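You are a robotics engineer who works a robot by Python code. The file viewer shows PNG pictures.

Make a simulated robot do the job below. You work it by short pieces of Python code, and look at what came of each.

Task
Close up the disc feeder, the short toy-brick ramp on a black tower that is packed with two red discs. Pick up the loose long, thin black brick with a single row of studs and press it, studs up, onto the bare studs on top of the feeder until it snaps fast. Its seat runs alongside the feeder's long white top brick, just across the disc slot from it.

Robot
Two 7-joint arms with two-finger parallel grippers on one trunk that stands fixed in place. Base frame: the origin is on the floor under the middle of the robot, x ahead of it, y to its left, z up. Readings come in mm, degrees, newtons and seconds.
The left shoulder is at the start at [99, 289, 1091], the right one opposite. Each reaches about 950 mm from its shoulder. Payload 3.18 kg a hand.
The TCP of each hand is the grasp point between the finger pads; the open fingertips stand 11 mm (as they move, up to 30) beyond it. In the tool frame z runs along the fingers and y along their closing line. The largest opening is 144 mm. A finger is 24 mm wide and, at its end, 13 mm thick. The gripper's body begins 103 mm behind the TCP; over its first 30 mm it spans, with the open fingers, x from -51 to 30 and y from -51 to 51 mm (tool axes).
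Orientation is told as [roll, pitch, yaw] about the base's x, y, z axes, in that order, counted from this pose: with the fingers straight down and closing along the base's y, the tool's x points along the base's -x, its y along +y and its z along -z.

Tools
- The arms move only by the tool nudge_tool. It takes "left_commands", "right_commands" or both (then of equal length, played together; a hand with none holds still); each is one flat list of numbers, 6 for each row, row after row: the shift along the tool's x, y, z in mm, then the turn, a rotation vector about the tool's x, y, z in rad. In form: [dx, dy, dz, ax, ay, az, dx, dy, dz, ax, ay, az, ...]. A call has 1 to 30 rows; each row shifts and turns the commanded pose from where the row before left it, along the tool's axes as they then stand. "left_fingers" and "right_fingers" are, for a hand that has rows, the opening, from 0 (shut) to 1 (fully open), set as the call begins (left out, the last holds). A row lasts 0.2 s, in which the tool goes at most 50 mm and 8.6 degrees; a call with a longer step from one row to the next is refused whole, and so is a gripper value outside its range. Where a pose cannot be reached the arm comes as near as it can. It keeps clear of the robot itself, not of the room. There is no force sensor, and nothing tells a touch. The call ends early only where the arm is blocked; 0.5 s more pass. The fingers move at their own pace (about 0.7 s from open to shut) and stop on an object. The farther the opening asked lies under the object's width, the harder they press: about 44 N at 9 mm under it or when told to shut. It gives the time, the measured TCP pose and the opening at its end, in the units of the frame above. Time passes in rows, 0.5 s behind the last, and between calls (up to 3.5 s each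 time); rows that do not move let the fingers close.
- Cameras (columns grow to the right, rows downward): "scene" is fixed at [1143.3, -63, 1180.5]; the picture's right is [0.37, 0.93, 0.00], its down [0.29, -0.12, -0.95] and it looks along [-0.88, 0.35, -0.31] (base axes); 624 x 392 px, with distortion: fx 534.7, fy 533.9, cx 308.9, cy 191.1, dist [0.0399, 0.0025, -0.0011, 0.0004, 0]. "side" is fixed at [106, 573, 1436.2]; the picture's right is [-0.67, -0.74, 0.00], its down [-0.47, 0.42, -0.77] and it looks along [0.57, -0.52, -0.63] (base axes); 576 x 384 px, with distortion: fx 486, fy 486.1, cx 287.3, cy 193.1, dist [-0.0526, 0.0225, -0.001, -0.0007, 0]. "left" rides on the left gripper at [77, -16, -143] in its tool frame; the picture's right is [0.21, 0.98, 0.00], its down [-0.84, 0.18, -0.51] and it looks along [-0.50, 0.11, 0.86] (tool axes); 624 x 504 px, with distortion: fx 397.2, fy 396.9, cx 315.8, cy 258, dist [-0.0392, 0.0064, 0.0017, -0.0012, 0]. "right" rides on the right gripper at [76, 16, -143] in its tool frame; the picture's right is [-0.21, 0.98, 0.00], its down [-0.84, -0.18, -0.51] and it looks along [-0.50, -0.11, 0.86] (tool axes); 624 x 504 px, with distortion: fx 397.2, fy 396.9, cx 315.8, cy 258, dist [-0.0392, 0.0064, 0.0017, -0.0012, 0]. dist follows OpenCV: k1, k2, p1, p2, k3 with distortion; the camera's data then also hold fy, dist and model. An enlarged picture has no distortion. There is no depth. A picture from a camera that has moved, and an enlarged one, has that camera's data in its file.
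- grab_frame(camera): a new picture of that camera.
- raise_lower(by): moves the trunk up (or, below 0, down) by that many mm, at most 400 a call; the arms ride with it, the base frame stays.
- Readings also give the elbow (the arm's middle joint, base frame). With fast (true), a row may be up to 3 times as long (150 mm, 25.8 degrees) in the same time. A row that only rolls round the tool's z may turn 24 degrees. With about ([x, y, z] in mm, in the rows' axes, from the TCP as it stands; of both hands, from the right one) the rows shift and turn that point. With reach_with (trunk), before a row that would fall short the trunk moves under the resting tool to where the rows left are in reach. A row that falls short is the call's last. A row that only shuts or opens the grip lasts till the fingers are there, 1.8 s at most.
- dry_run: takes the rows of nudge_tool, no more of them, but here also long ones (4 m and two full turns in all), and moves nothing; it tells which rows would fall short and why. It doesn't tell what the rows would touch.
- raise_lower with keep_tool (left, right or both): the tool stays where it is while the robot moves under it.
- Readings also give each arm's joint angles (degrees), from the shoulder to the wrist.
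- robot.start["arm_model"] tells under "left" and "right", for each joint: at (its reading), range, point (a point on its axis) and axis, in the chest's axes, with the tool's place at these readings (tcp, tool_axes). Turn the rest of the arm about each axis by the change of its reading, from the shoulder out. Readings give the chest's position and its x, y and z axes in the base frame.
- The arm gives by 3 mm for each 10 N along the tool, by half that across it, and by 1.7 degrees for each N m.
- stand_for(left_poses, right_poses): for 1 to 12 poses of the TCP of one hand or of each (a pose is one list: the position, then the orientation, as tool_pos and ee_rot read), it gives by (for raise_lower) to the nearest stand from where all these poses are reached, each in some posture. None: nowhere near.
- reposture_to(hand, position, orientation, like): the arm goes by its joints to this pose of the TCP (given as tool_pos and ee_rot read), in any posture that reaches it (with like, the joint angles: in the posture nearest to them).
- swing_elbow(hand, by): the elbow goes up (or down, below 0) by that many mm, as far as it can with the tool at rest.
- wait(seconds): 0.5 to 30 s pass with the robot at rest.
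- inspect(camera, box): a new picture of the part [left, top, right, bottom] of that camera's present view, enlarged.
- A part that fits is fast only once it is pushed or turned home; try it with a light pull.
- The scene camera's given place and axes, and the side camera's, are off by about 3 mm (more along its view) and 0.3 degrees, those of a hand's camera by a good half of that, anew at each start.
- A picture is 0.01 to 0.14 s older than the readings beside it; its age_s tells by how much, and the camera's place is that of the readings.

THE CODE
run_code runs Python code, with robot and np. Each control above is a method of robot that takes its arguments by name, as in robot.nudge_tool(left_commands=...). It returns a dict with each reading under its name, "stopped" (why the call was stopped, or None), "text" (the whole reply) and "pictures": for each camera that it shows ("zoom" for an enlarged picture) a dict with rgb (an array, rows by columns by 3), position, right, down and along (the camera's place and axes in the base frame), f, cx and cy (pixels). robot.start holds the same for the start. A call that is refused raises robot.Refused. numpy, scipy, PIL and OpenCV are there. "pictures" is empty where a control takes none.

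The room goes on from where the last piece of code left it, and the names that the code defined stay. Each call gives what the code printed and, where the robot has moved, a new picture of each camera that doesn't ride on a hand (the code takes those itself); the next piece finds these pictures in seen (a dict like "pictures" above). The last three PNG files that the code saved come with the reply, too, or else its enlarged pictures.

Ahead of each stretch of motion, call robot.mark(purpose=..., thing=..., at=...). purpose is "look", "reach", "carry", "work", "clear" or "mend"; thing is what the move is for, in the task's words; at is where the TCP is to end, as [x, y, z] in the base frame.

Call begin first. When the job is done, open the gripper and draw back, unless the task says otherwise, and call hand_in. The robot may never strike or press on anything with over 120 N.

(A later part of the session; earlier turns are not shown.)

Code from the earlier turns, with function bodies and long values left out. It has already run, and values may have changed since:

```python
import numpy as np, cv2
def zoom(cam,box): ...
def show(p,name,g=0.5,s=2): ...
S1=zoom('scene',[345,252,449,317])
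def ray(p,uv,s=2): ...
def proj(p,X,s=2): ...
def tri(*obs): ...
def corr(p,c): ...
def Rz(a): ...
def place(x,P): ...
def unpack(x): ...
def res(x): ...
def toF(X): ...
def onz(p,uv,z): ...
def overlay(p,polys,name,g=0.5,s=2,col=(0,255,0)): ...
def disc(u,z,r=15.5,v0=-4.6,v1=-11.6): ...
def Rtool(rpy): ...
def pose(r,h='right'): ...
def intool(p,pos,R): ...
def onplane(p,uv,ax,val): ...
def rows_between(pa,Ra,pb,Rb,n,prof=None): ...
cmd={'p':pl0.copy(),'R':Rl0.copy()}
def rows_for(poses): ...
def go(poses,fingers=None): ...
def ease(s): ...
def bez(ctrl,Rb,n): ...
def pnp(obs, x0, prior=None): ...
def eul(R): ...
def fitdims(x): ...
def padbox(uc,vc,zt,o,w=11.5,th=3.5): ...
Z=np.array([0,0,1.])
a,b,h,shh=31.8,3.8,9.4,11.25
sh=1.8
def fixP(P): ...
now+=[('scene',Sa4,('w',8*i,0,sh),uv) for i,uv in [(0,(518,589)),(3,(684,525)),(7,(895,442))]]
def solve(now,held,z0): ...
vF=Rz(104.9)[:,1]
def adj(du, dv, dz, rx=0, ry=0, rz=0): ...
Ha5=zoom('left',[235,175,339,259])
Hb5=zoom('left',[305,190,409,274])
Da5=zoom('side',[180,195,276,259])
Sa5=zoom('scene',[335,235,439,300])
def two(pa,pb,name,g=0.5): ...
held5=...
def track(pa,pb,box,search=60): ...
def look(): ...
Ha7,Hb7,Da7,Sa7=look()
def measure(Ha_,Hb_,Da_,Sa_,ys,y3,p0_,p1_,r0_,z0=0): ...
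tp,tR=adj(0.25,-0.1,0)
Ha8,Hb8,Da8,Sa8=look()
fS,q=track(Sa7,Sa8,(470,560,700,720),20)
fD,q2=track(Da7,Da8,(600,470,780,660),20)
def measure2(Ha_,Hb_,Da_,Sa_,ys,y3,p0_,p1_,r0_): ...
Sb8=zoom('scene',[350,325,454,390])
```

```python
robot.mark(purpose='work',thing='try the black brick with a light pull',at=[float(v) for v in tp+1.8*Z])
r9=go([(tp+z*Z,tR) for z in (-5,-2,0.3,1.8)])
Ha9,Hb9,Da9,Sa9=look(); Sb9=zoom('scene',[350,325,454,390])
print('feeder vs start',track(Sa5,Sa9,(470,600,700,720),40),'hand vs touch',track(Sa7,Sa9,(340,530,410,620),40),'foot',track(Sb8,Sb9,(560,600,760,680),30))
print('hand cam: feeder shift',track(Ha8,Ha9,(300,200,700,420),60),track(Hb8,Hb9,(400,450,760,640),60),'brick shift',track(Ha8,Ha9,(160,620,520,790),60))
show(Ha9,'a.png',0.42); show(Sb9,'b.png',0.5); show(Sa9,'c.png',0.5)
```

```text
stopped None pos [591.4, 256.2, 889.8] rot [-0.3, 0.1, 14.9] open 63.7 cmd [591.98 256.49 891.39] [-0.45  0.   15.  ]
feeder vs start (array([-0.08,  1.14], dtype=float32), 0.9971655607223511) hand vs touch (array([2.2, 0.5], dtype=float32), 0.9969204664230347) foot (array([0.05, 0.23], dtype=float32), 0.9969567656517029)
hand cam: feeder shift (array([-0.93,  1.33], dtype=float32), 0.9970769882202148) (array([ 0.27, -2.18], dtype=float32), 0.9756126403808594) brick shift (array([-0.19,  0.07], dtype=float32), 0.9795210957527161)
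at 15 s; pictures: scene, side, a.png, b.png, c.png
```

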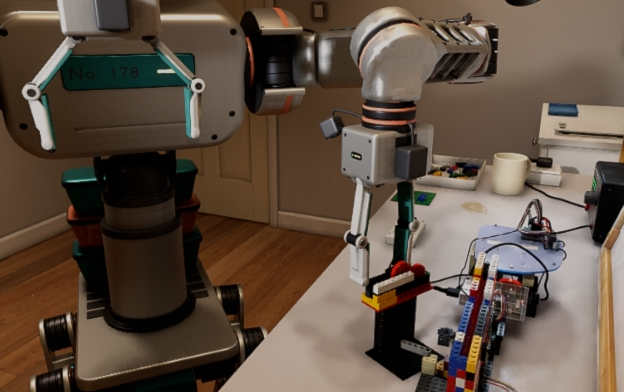

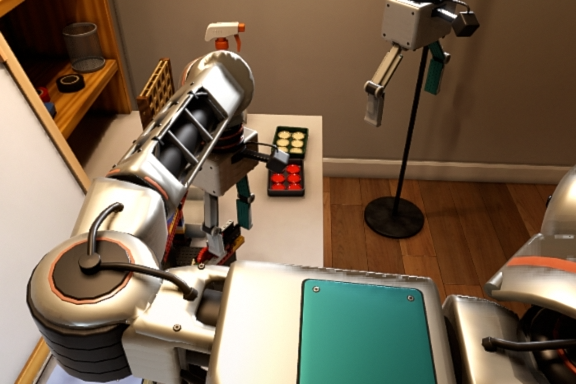

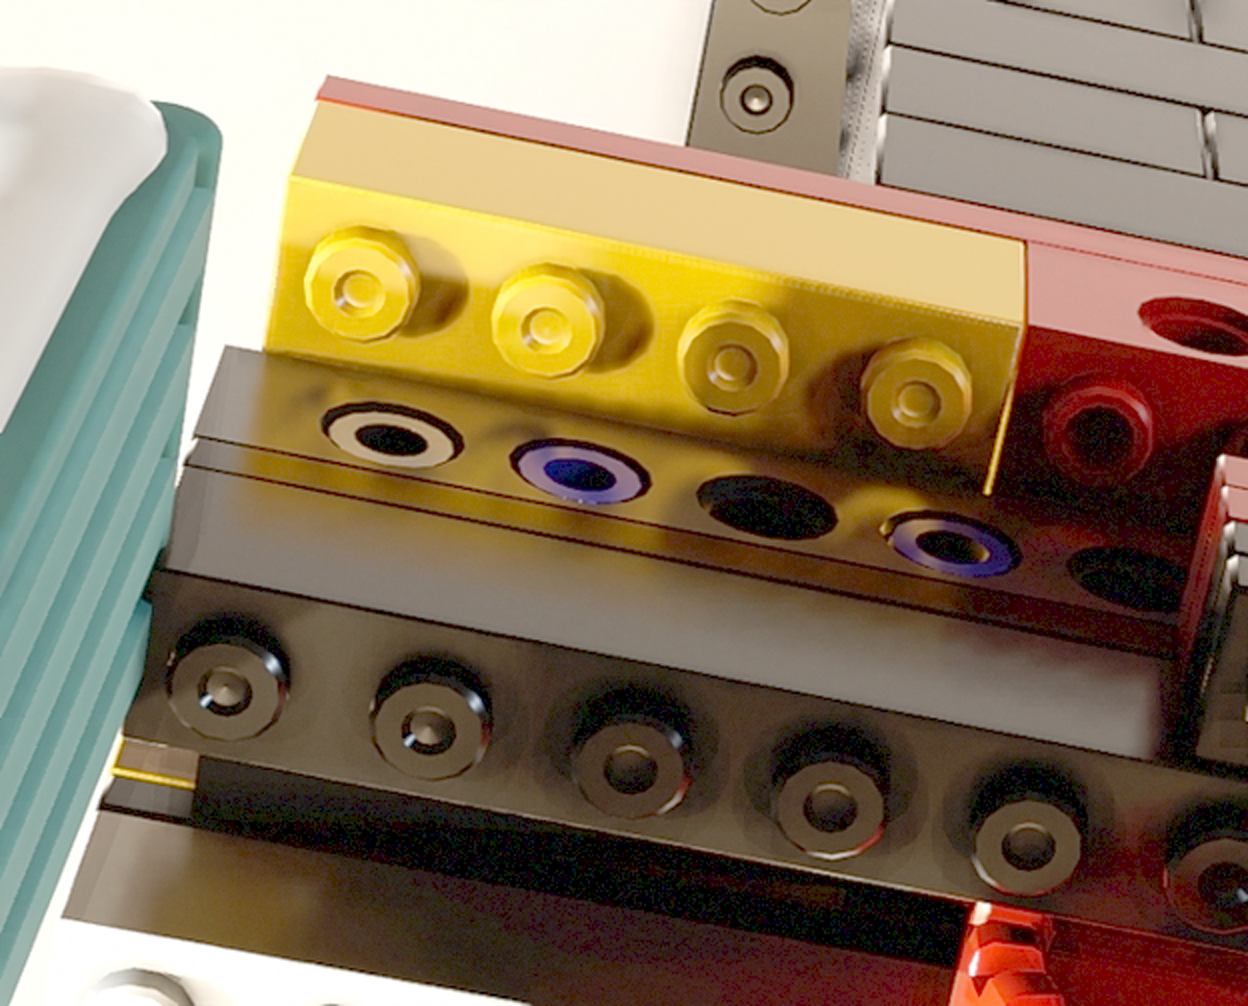

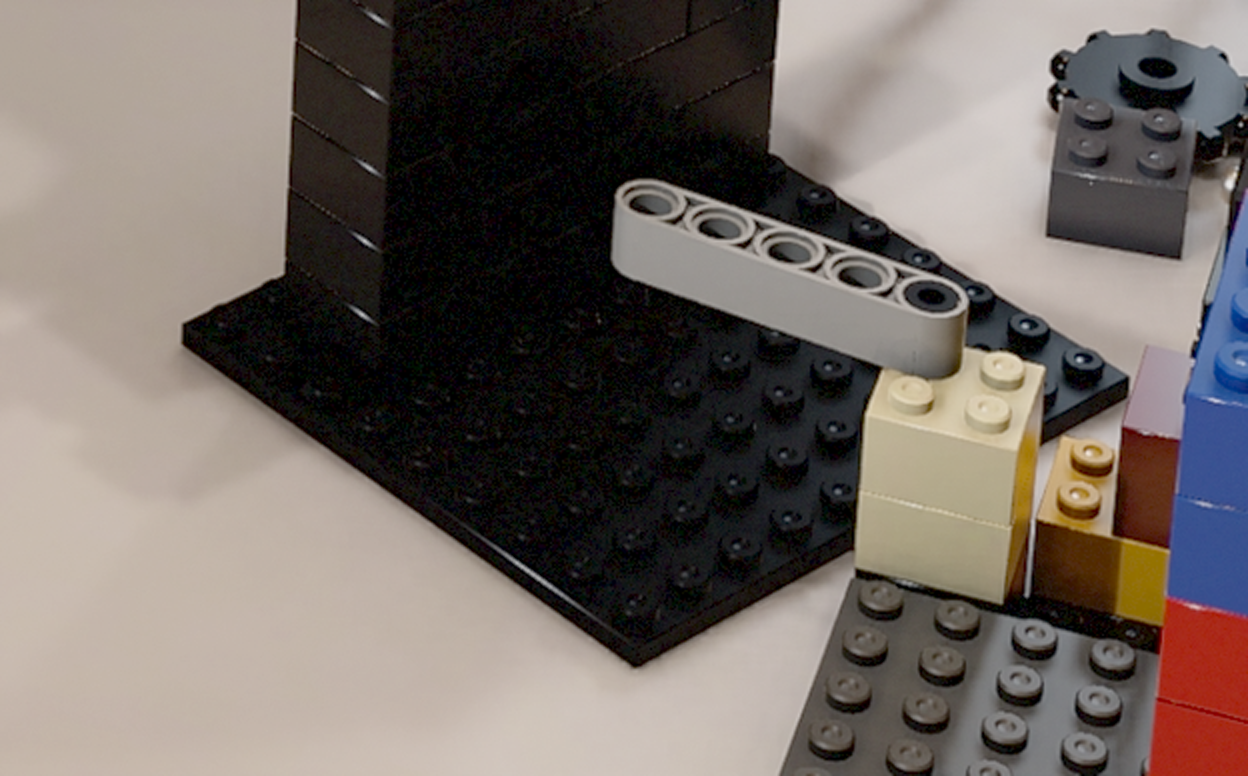

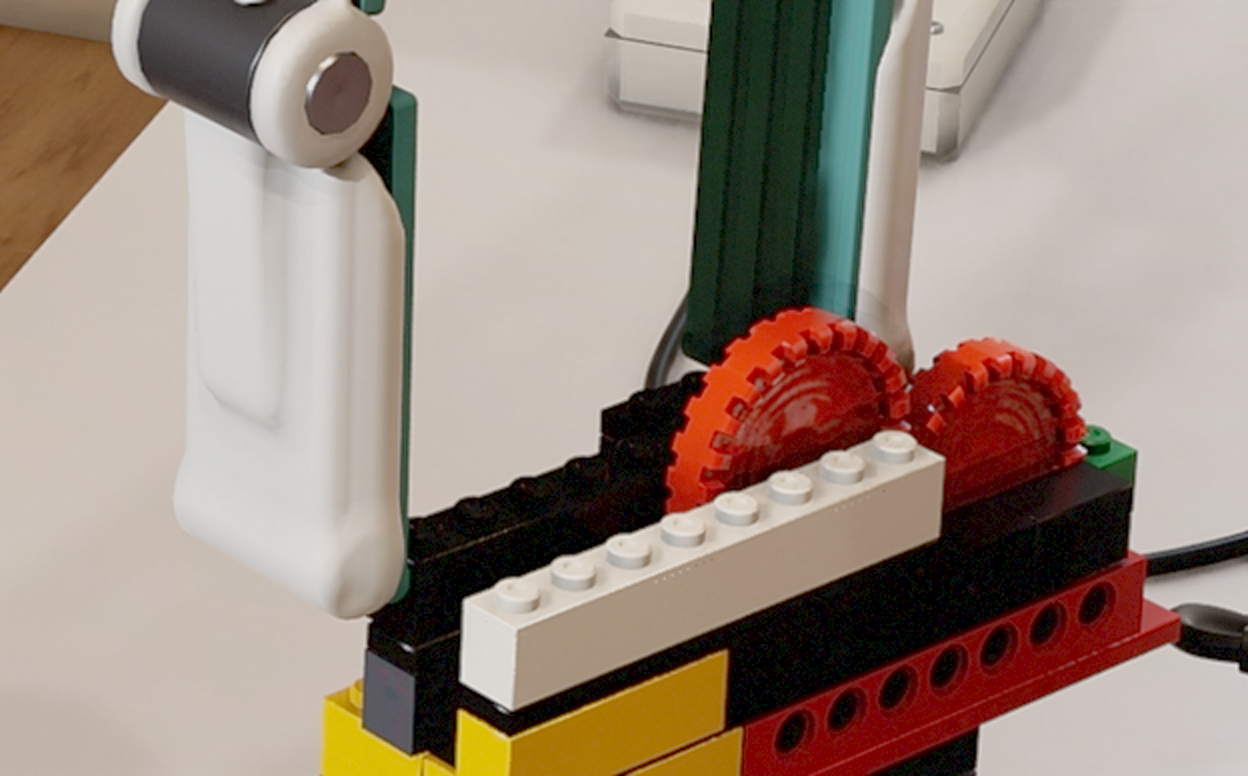

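```python
r10=go([(tp+z*Z,tR) for z in (3.0,3.8)])
Ha10,Hb10,Da10,Sa10=look(); Sb10=zoom('scene',[350,325,454,390])
print('feeder vs start',track(Sa5,Sa10,(470,600,700,720),40),'hand vs touch',track(Sa7,Sa10,(340,530,410,620),40),'foot',track(Sb8,Sb10,(560,600,760,680),30))
print('hand cam: feeder shift',track(Ha8,Ha10,(300,200,700,420),60),track(Hb8,Hb10,(400,450,760,640),60),'brick shift',track(Ha8,Ha10,(160,620,520,790),60))
show(Ha10,'a.png',0.42); show(Sb10,'b.png',0.5); show(Sa10,'c.png',0.5)
```

```text
stopped None pos [591.2, 255.9, 892.0] rot [-0.5, 0.0, 14.9] open 63.7 cmd [591.98 256.49 893.39] [-0.45  0.   15.  ]
feeder vs start (array([  0.93, -18.97], dtype=float32), 0.9916424751281738) hand vs touch (array([  2.2 , -19.03], dtype=float32), 0.9955142736434937) foot (array([ 2.65, -2.2 ], dtype=float32), 0.9622104167938232)
hand cam: feeder shift (array([-3.02,  1.89], dtype=float32), 0.9909940361976624) (array([ 1.68, -2.47], dtype=float32), 0.9610300064086914) brick shift (array([-0.22,  0.08], dtype=float32), 0.9642243981361389)
at 16 s; pictures: scene, side, a.png, b.png, c.png
```

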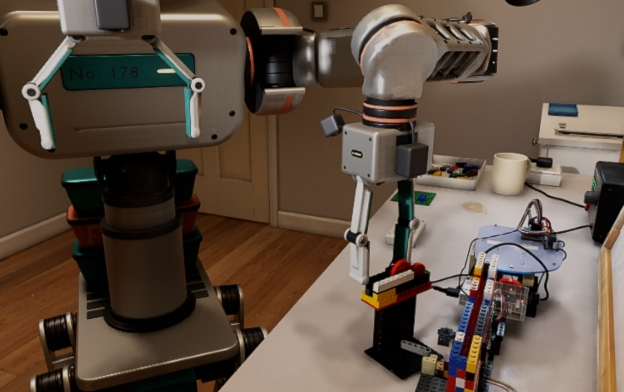

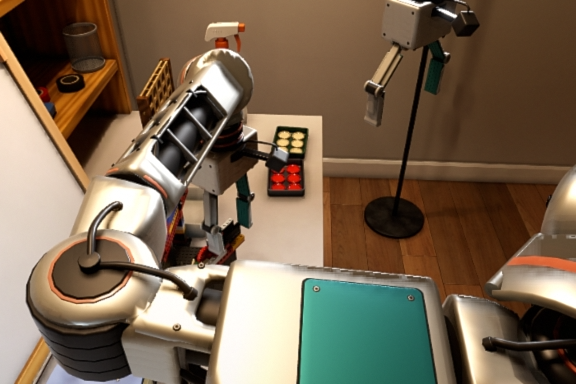

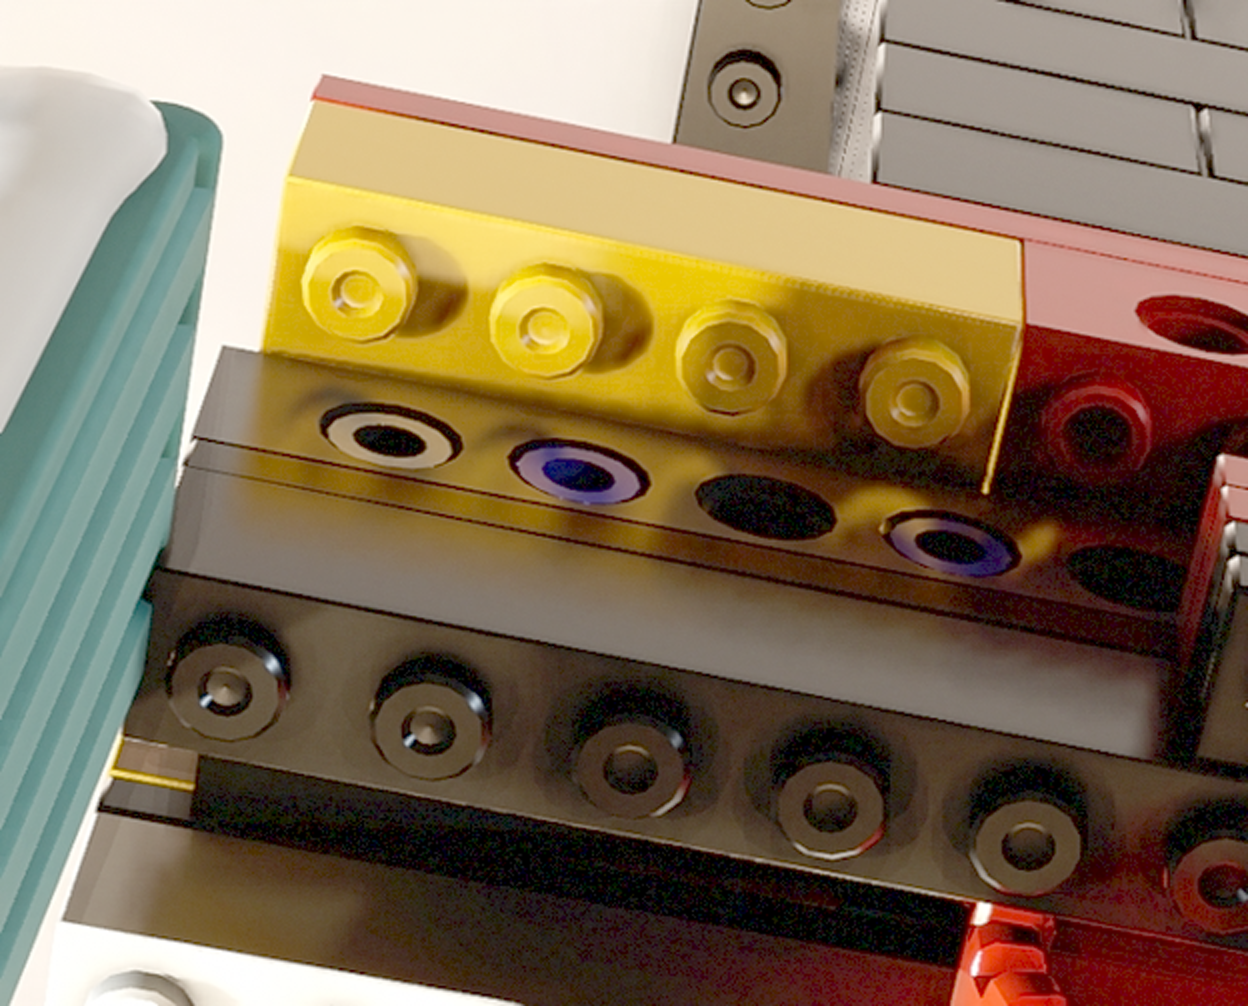

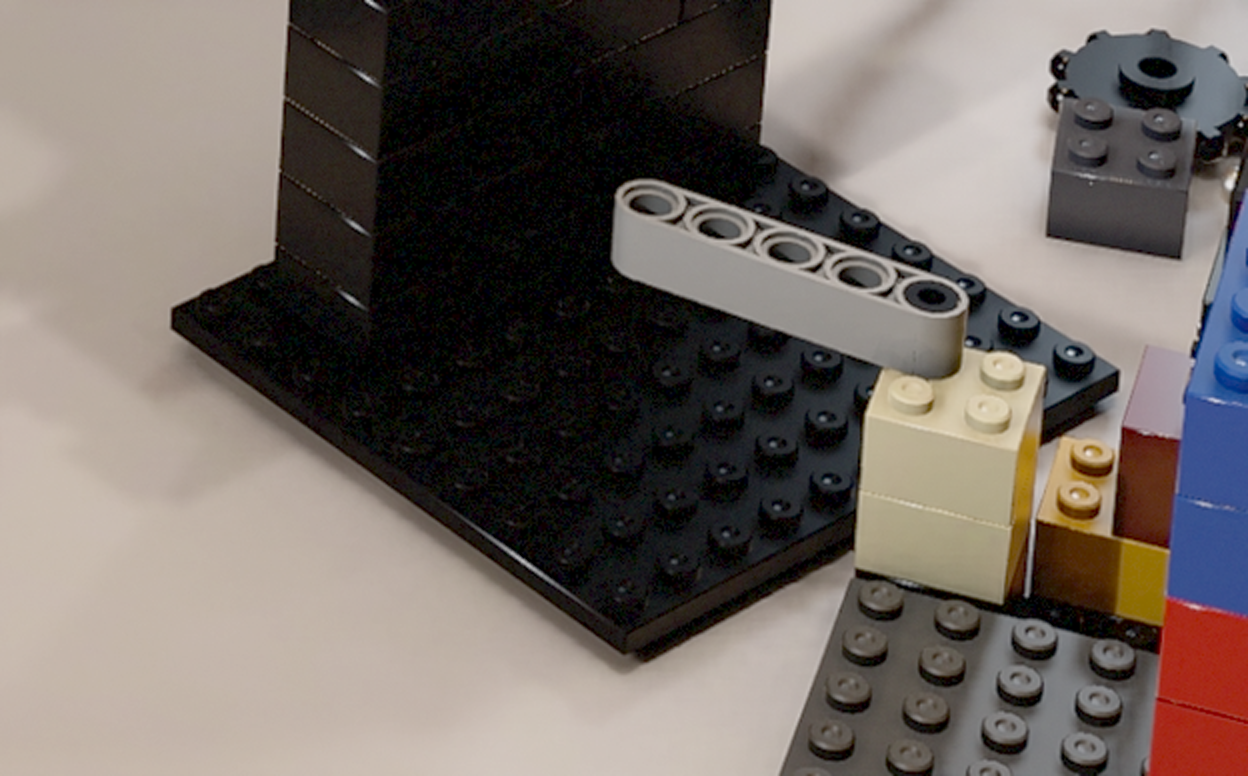

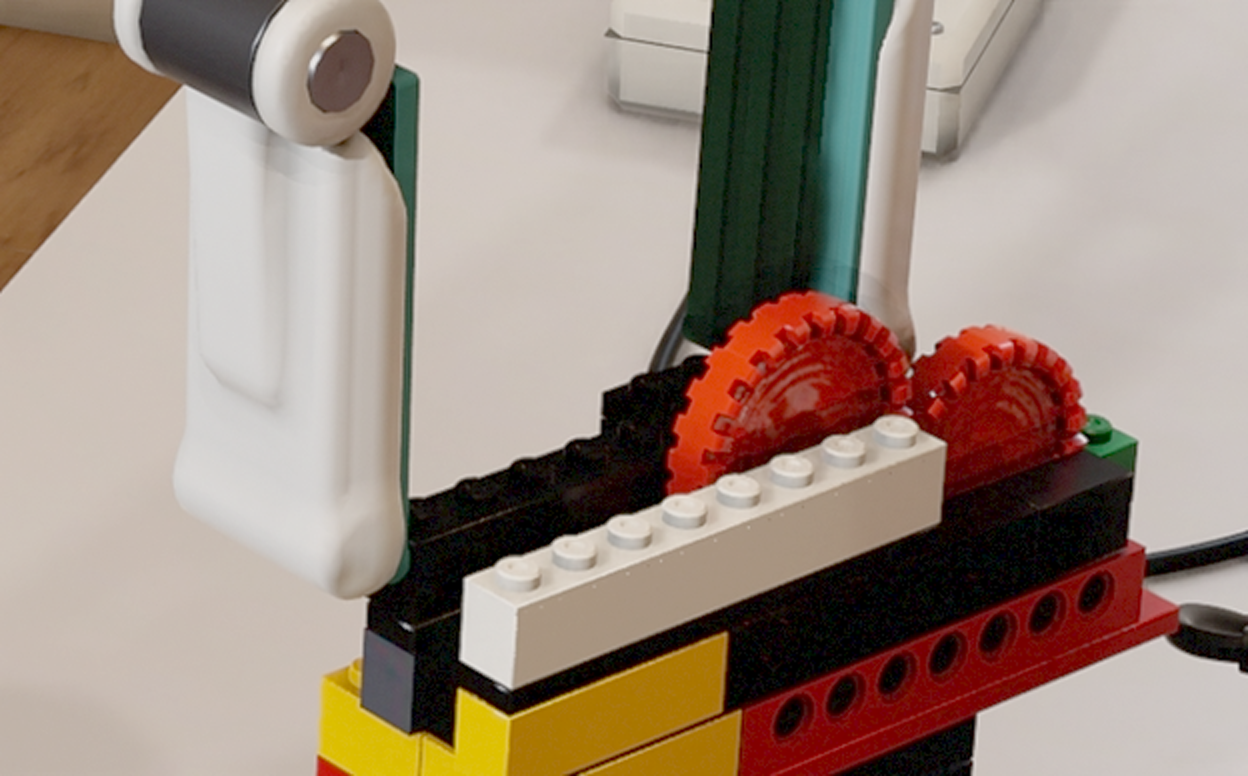

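```python
end=tp+120*Z+50*vF
robot.mark(purpose='clear',thing='black brick on the disc feeder',at=[float(v) for v in end])
r11=go([(tp+z*Z,tR) for z in (2.2,0.8,0.3)])
Sa11=zoom('scene',[335,235,439,300]); sft,q=track(Sa5,Sa11,(470,600,700,720),40); print('feeder vs start',sft,q)
if abs(sft[1])<4 and r11['stopped'] is None:
    r12=go([(cmd['p'],tR)]*2,fingers=0.52)
    if r12['left_opening']>70:
        r13=go(bez([cmd['p']+50*Z+2*vF,cmd['p']+90*Z+10*vF,end],tR,8))
    Sa12=zoom('scene',[345,252,449,317]); show(Sa12,'a.png',0.5)
    H12=robot.grab_frame(camera='left')['pictures']['left']; show(H12,'b.png',0.6)
    print('feeder vs start',track(S1,Sa12,(400,450,1000,700),40))
```

```text
stopped None pos [591.8, 256.9, 889.8] rot [-0.4, -0.1, 14.8] open 63.7 cmd [591.98 256.49 889.89] [-0.45  0.   15.  ]
feeder vs start [-0.28  0.87] 0.9969436526298523
stopped None pos [591.8, 257.2, 889.3] rot [-0.2, -0.2, 14.7] open 74.6 cmd [591.98 256.49 889.89] [-0.45  0.   15.  ]
stopped None pos [541.9, 243.5, 1008.1] rot [-0.4, -0.1, 14.9] open 74.6 cmd [ 543.67  243.63 1009.59] [-0.45  0.   15.  ]
feeder vs start (array([-0.77,  2.82], dtype=float32), 0.9967764616012573)
at 20 s; pictures: scene, side, a.png, b.png
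```

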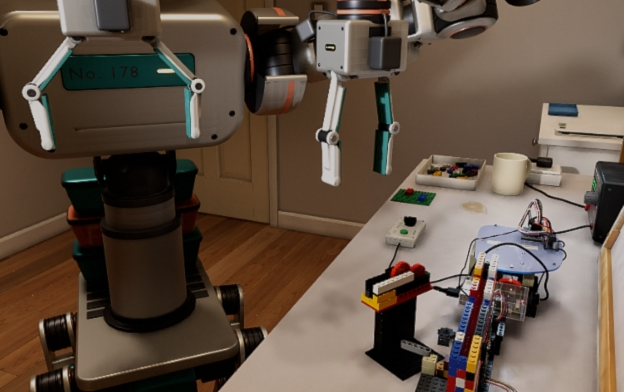

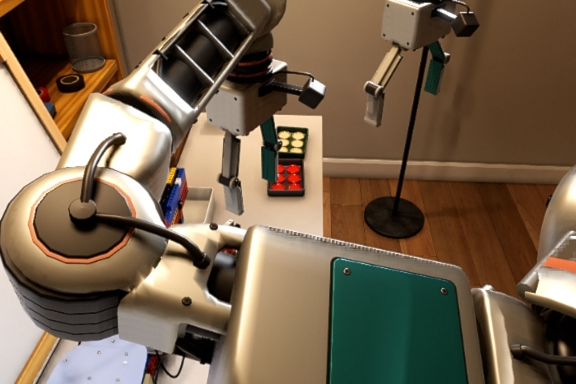

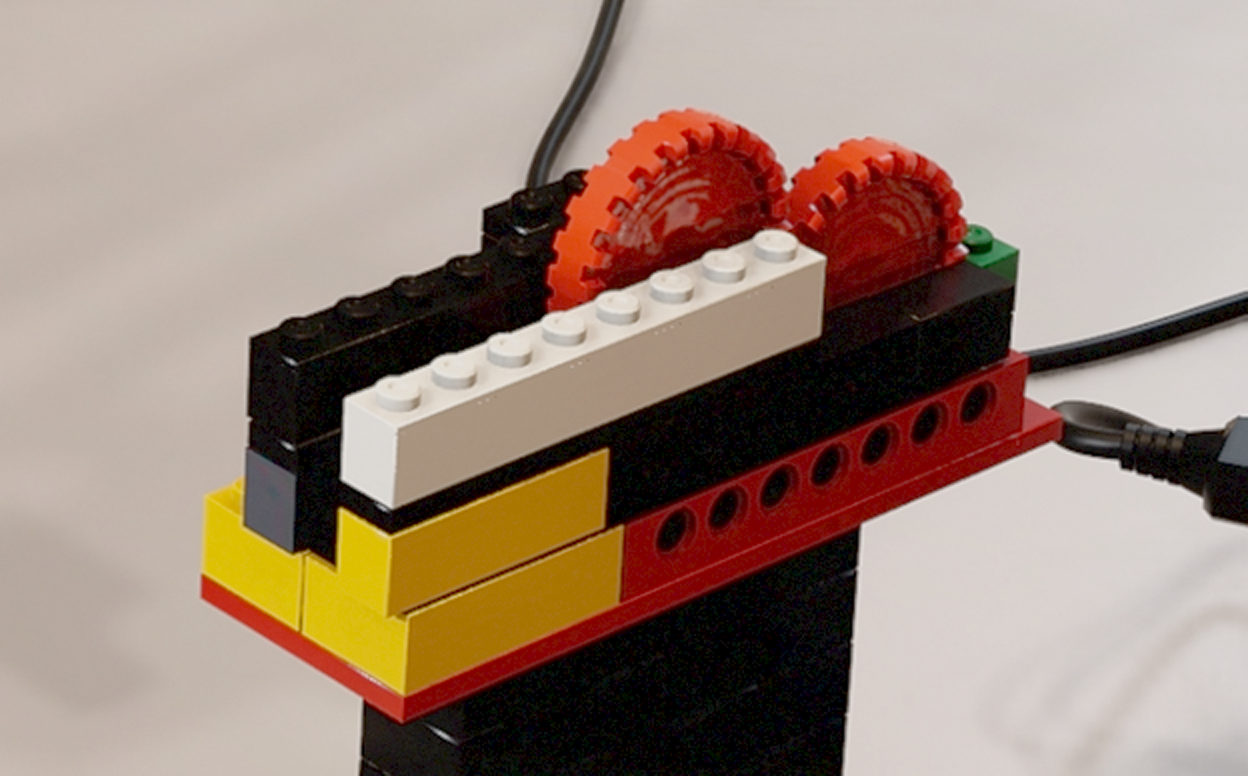

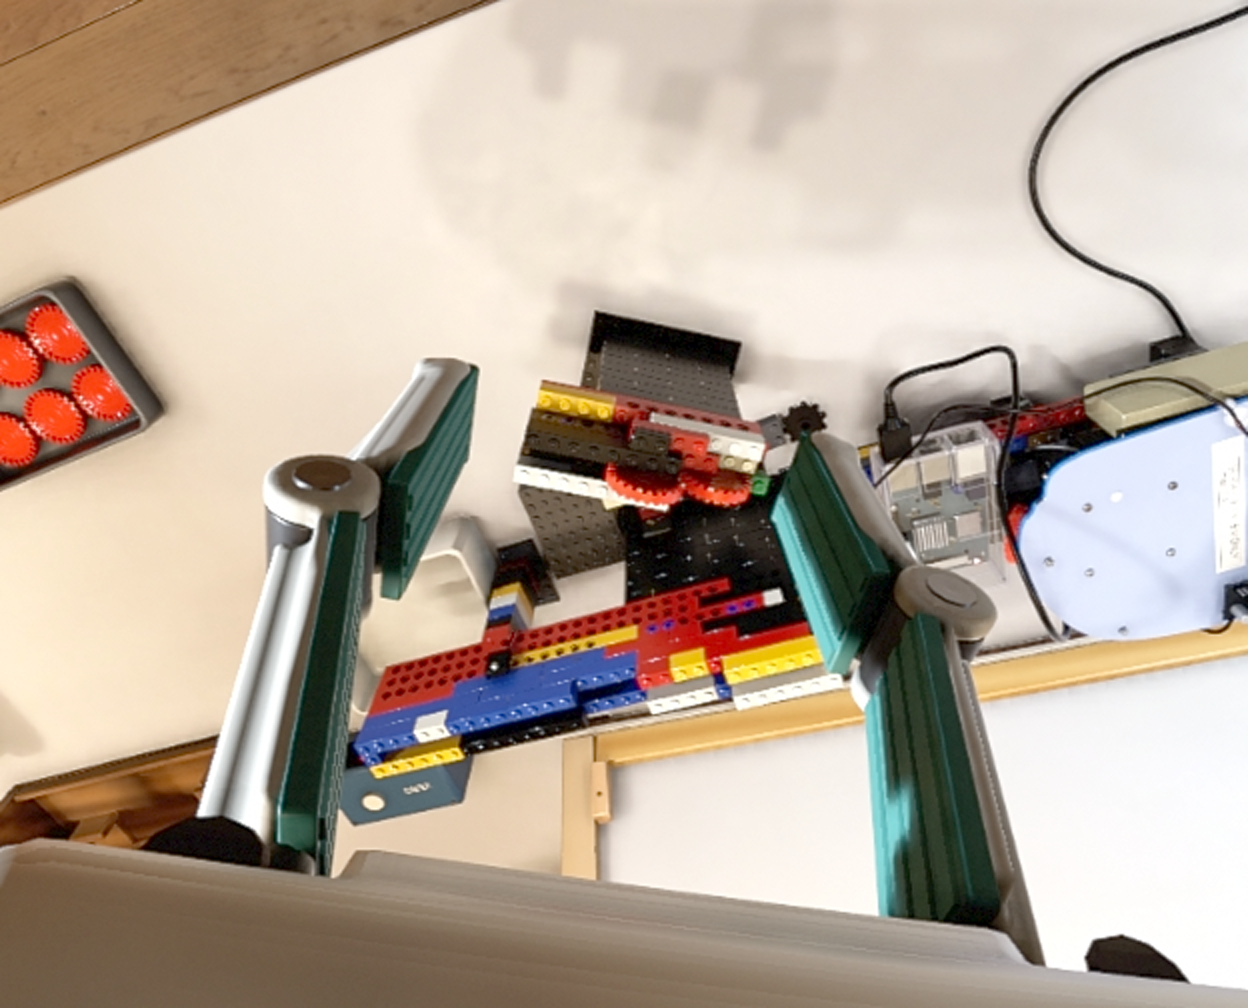

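```python
show(zoom('left',[250,170,390,275]),'a.png',0.45)
```

```text
at 20 s; pictures: a.png
```

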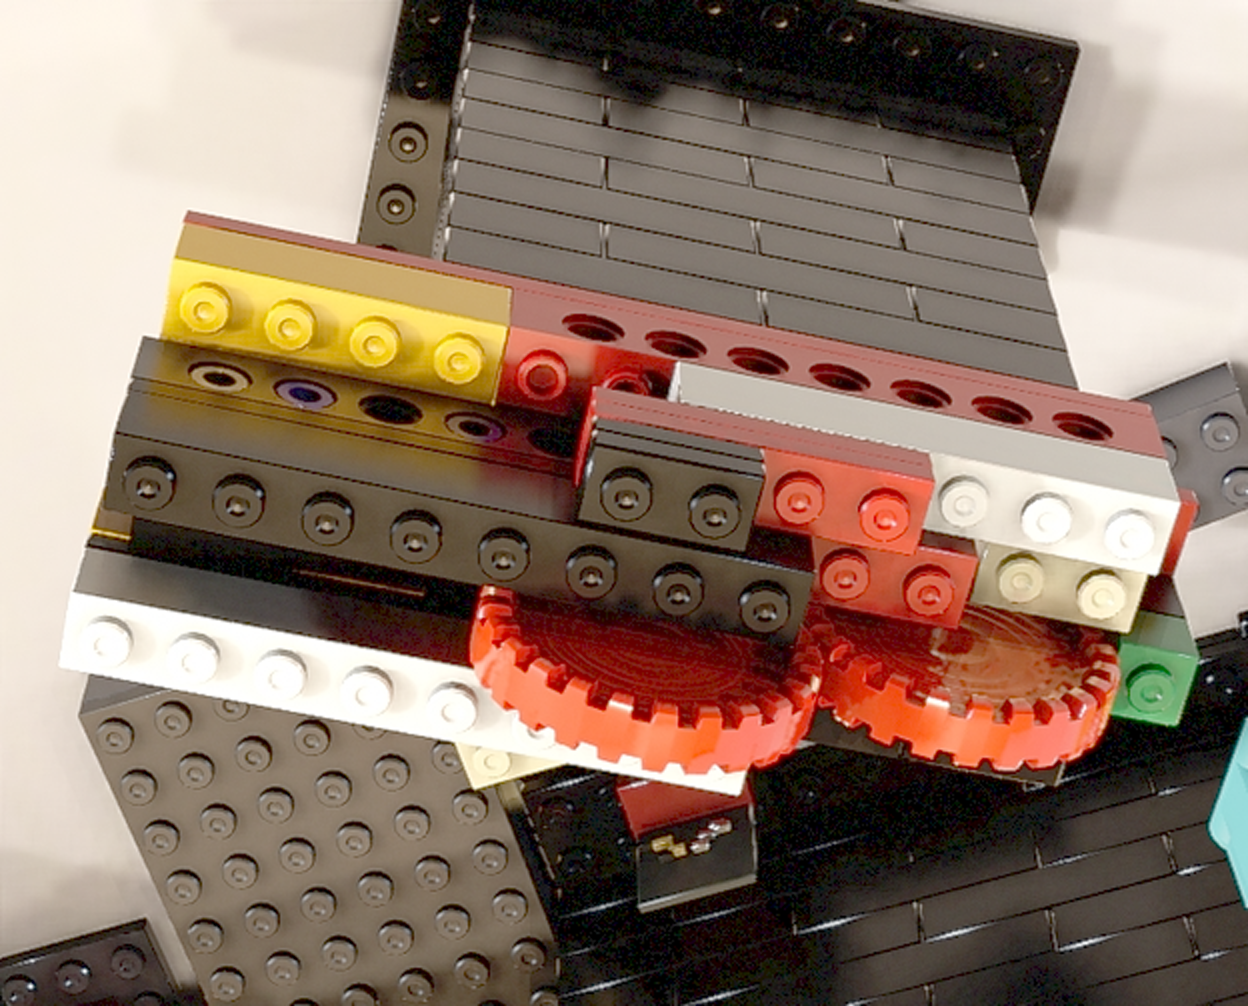

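Request:
hand_in()

```text
Handed in.
```

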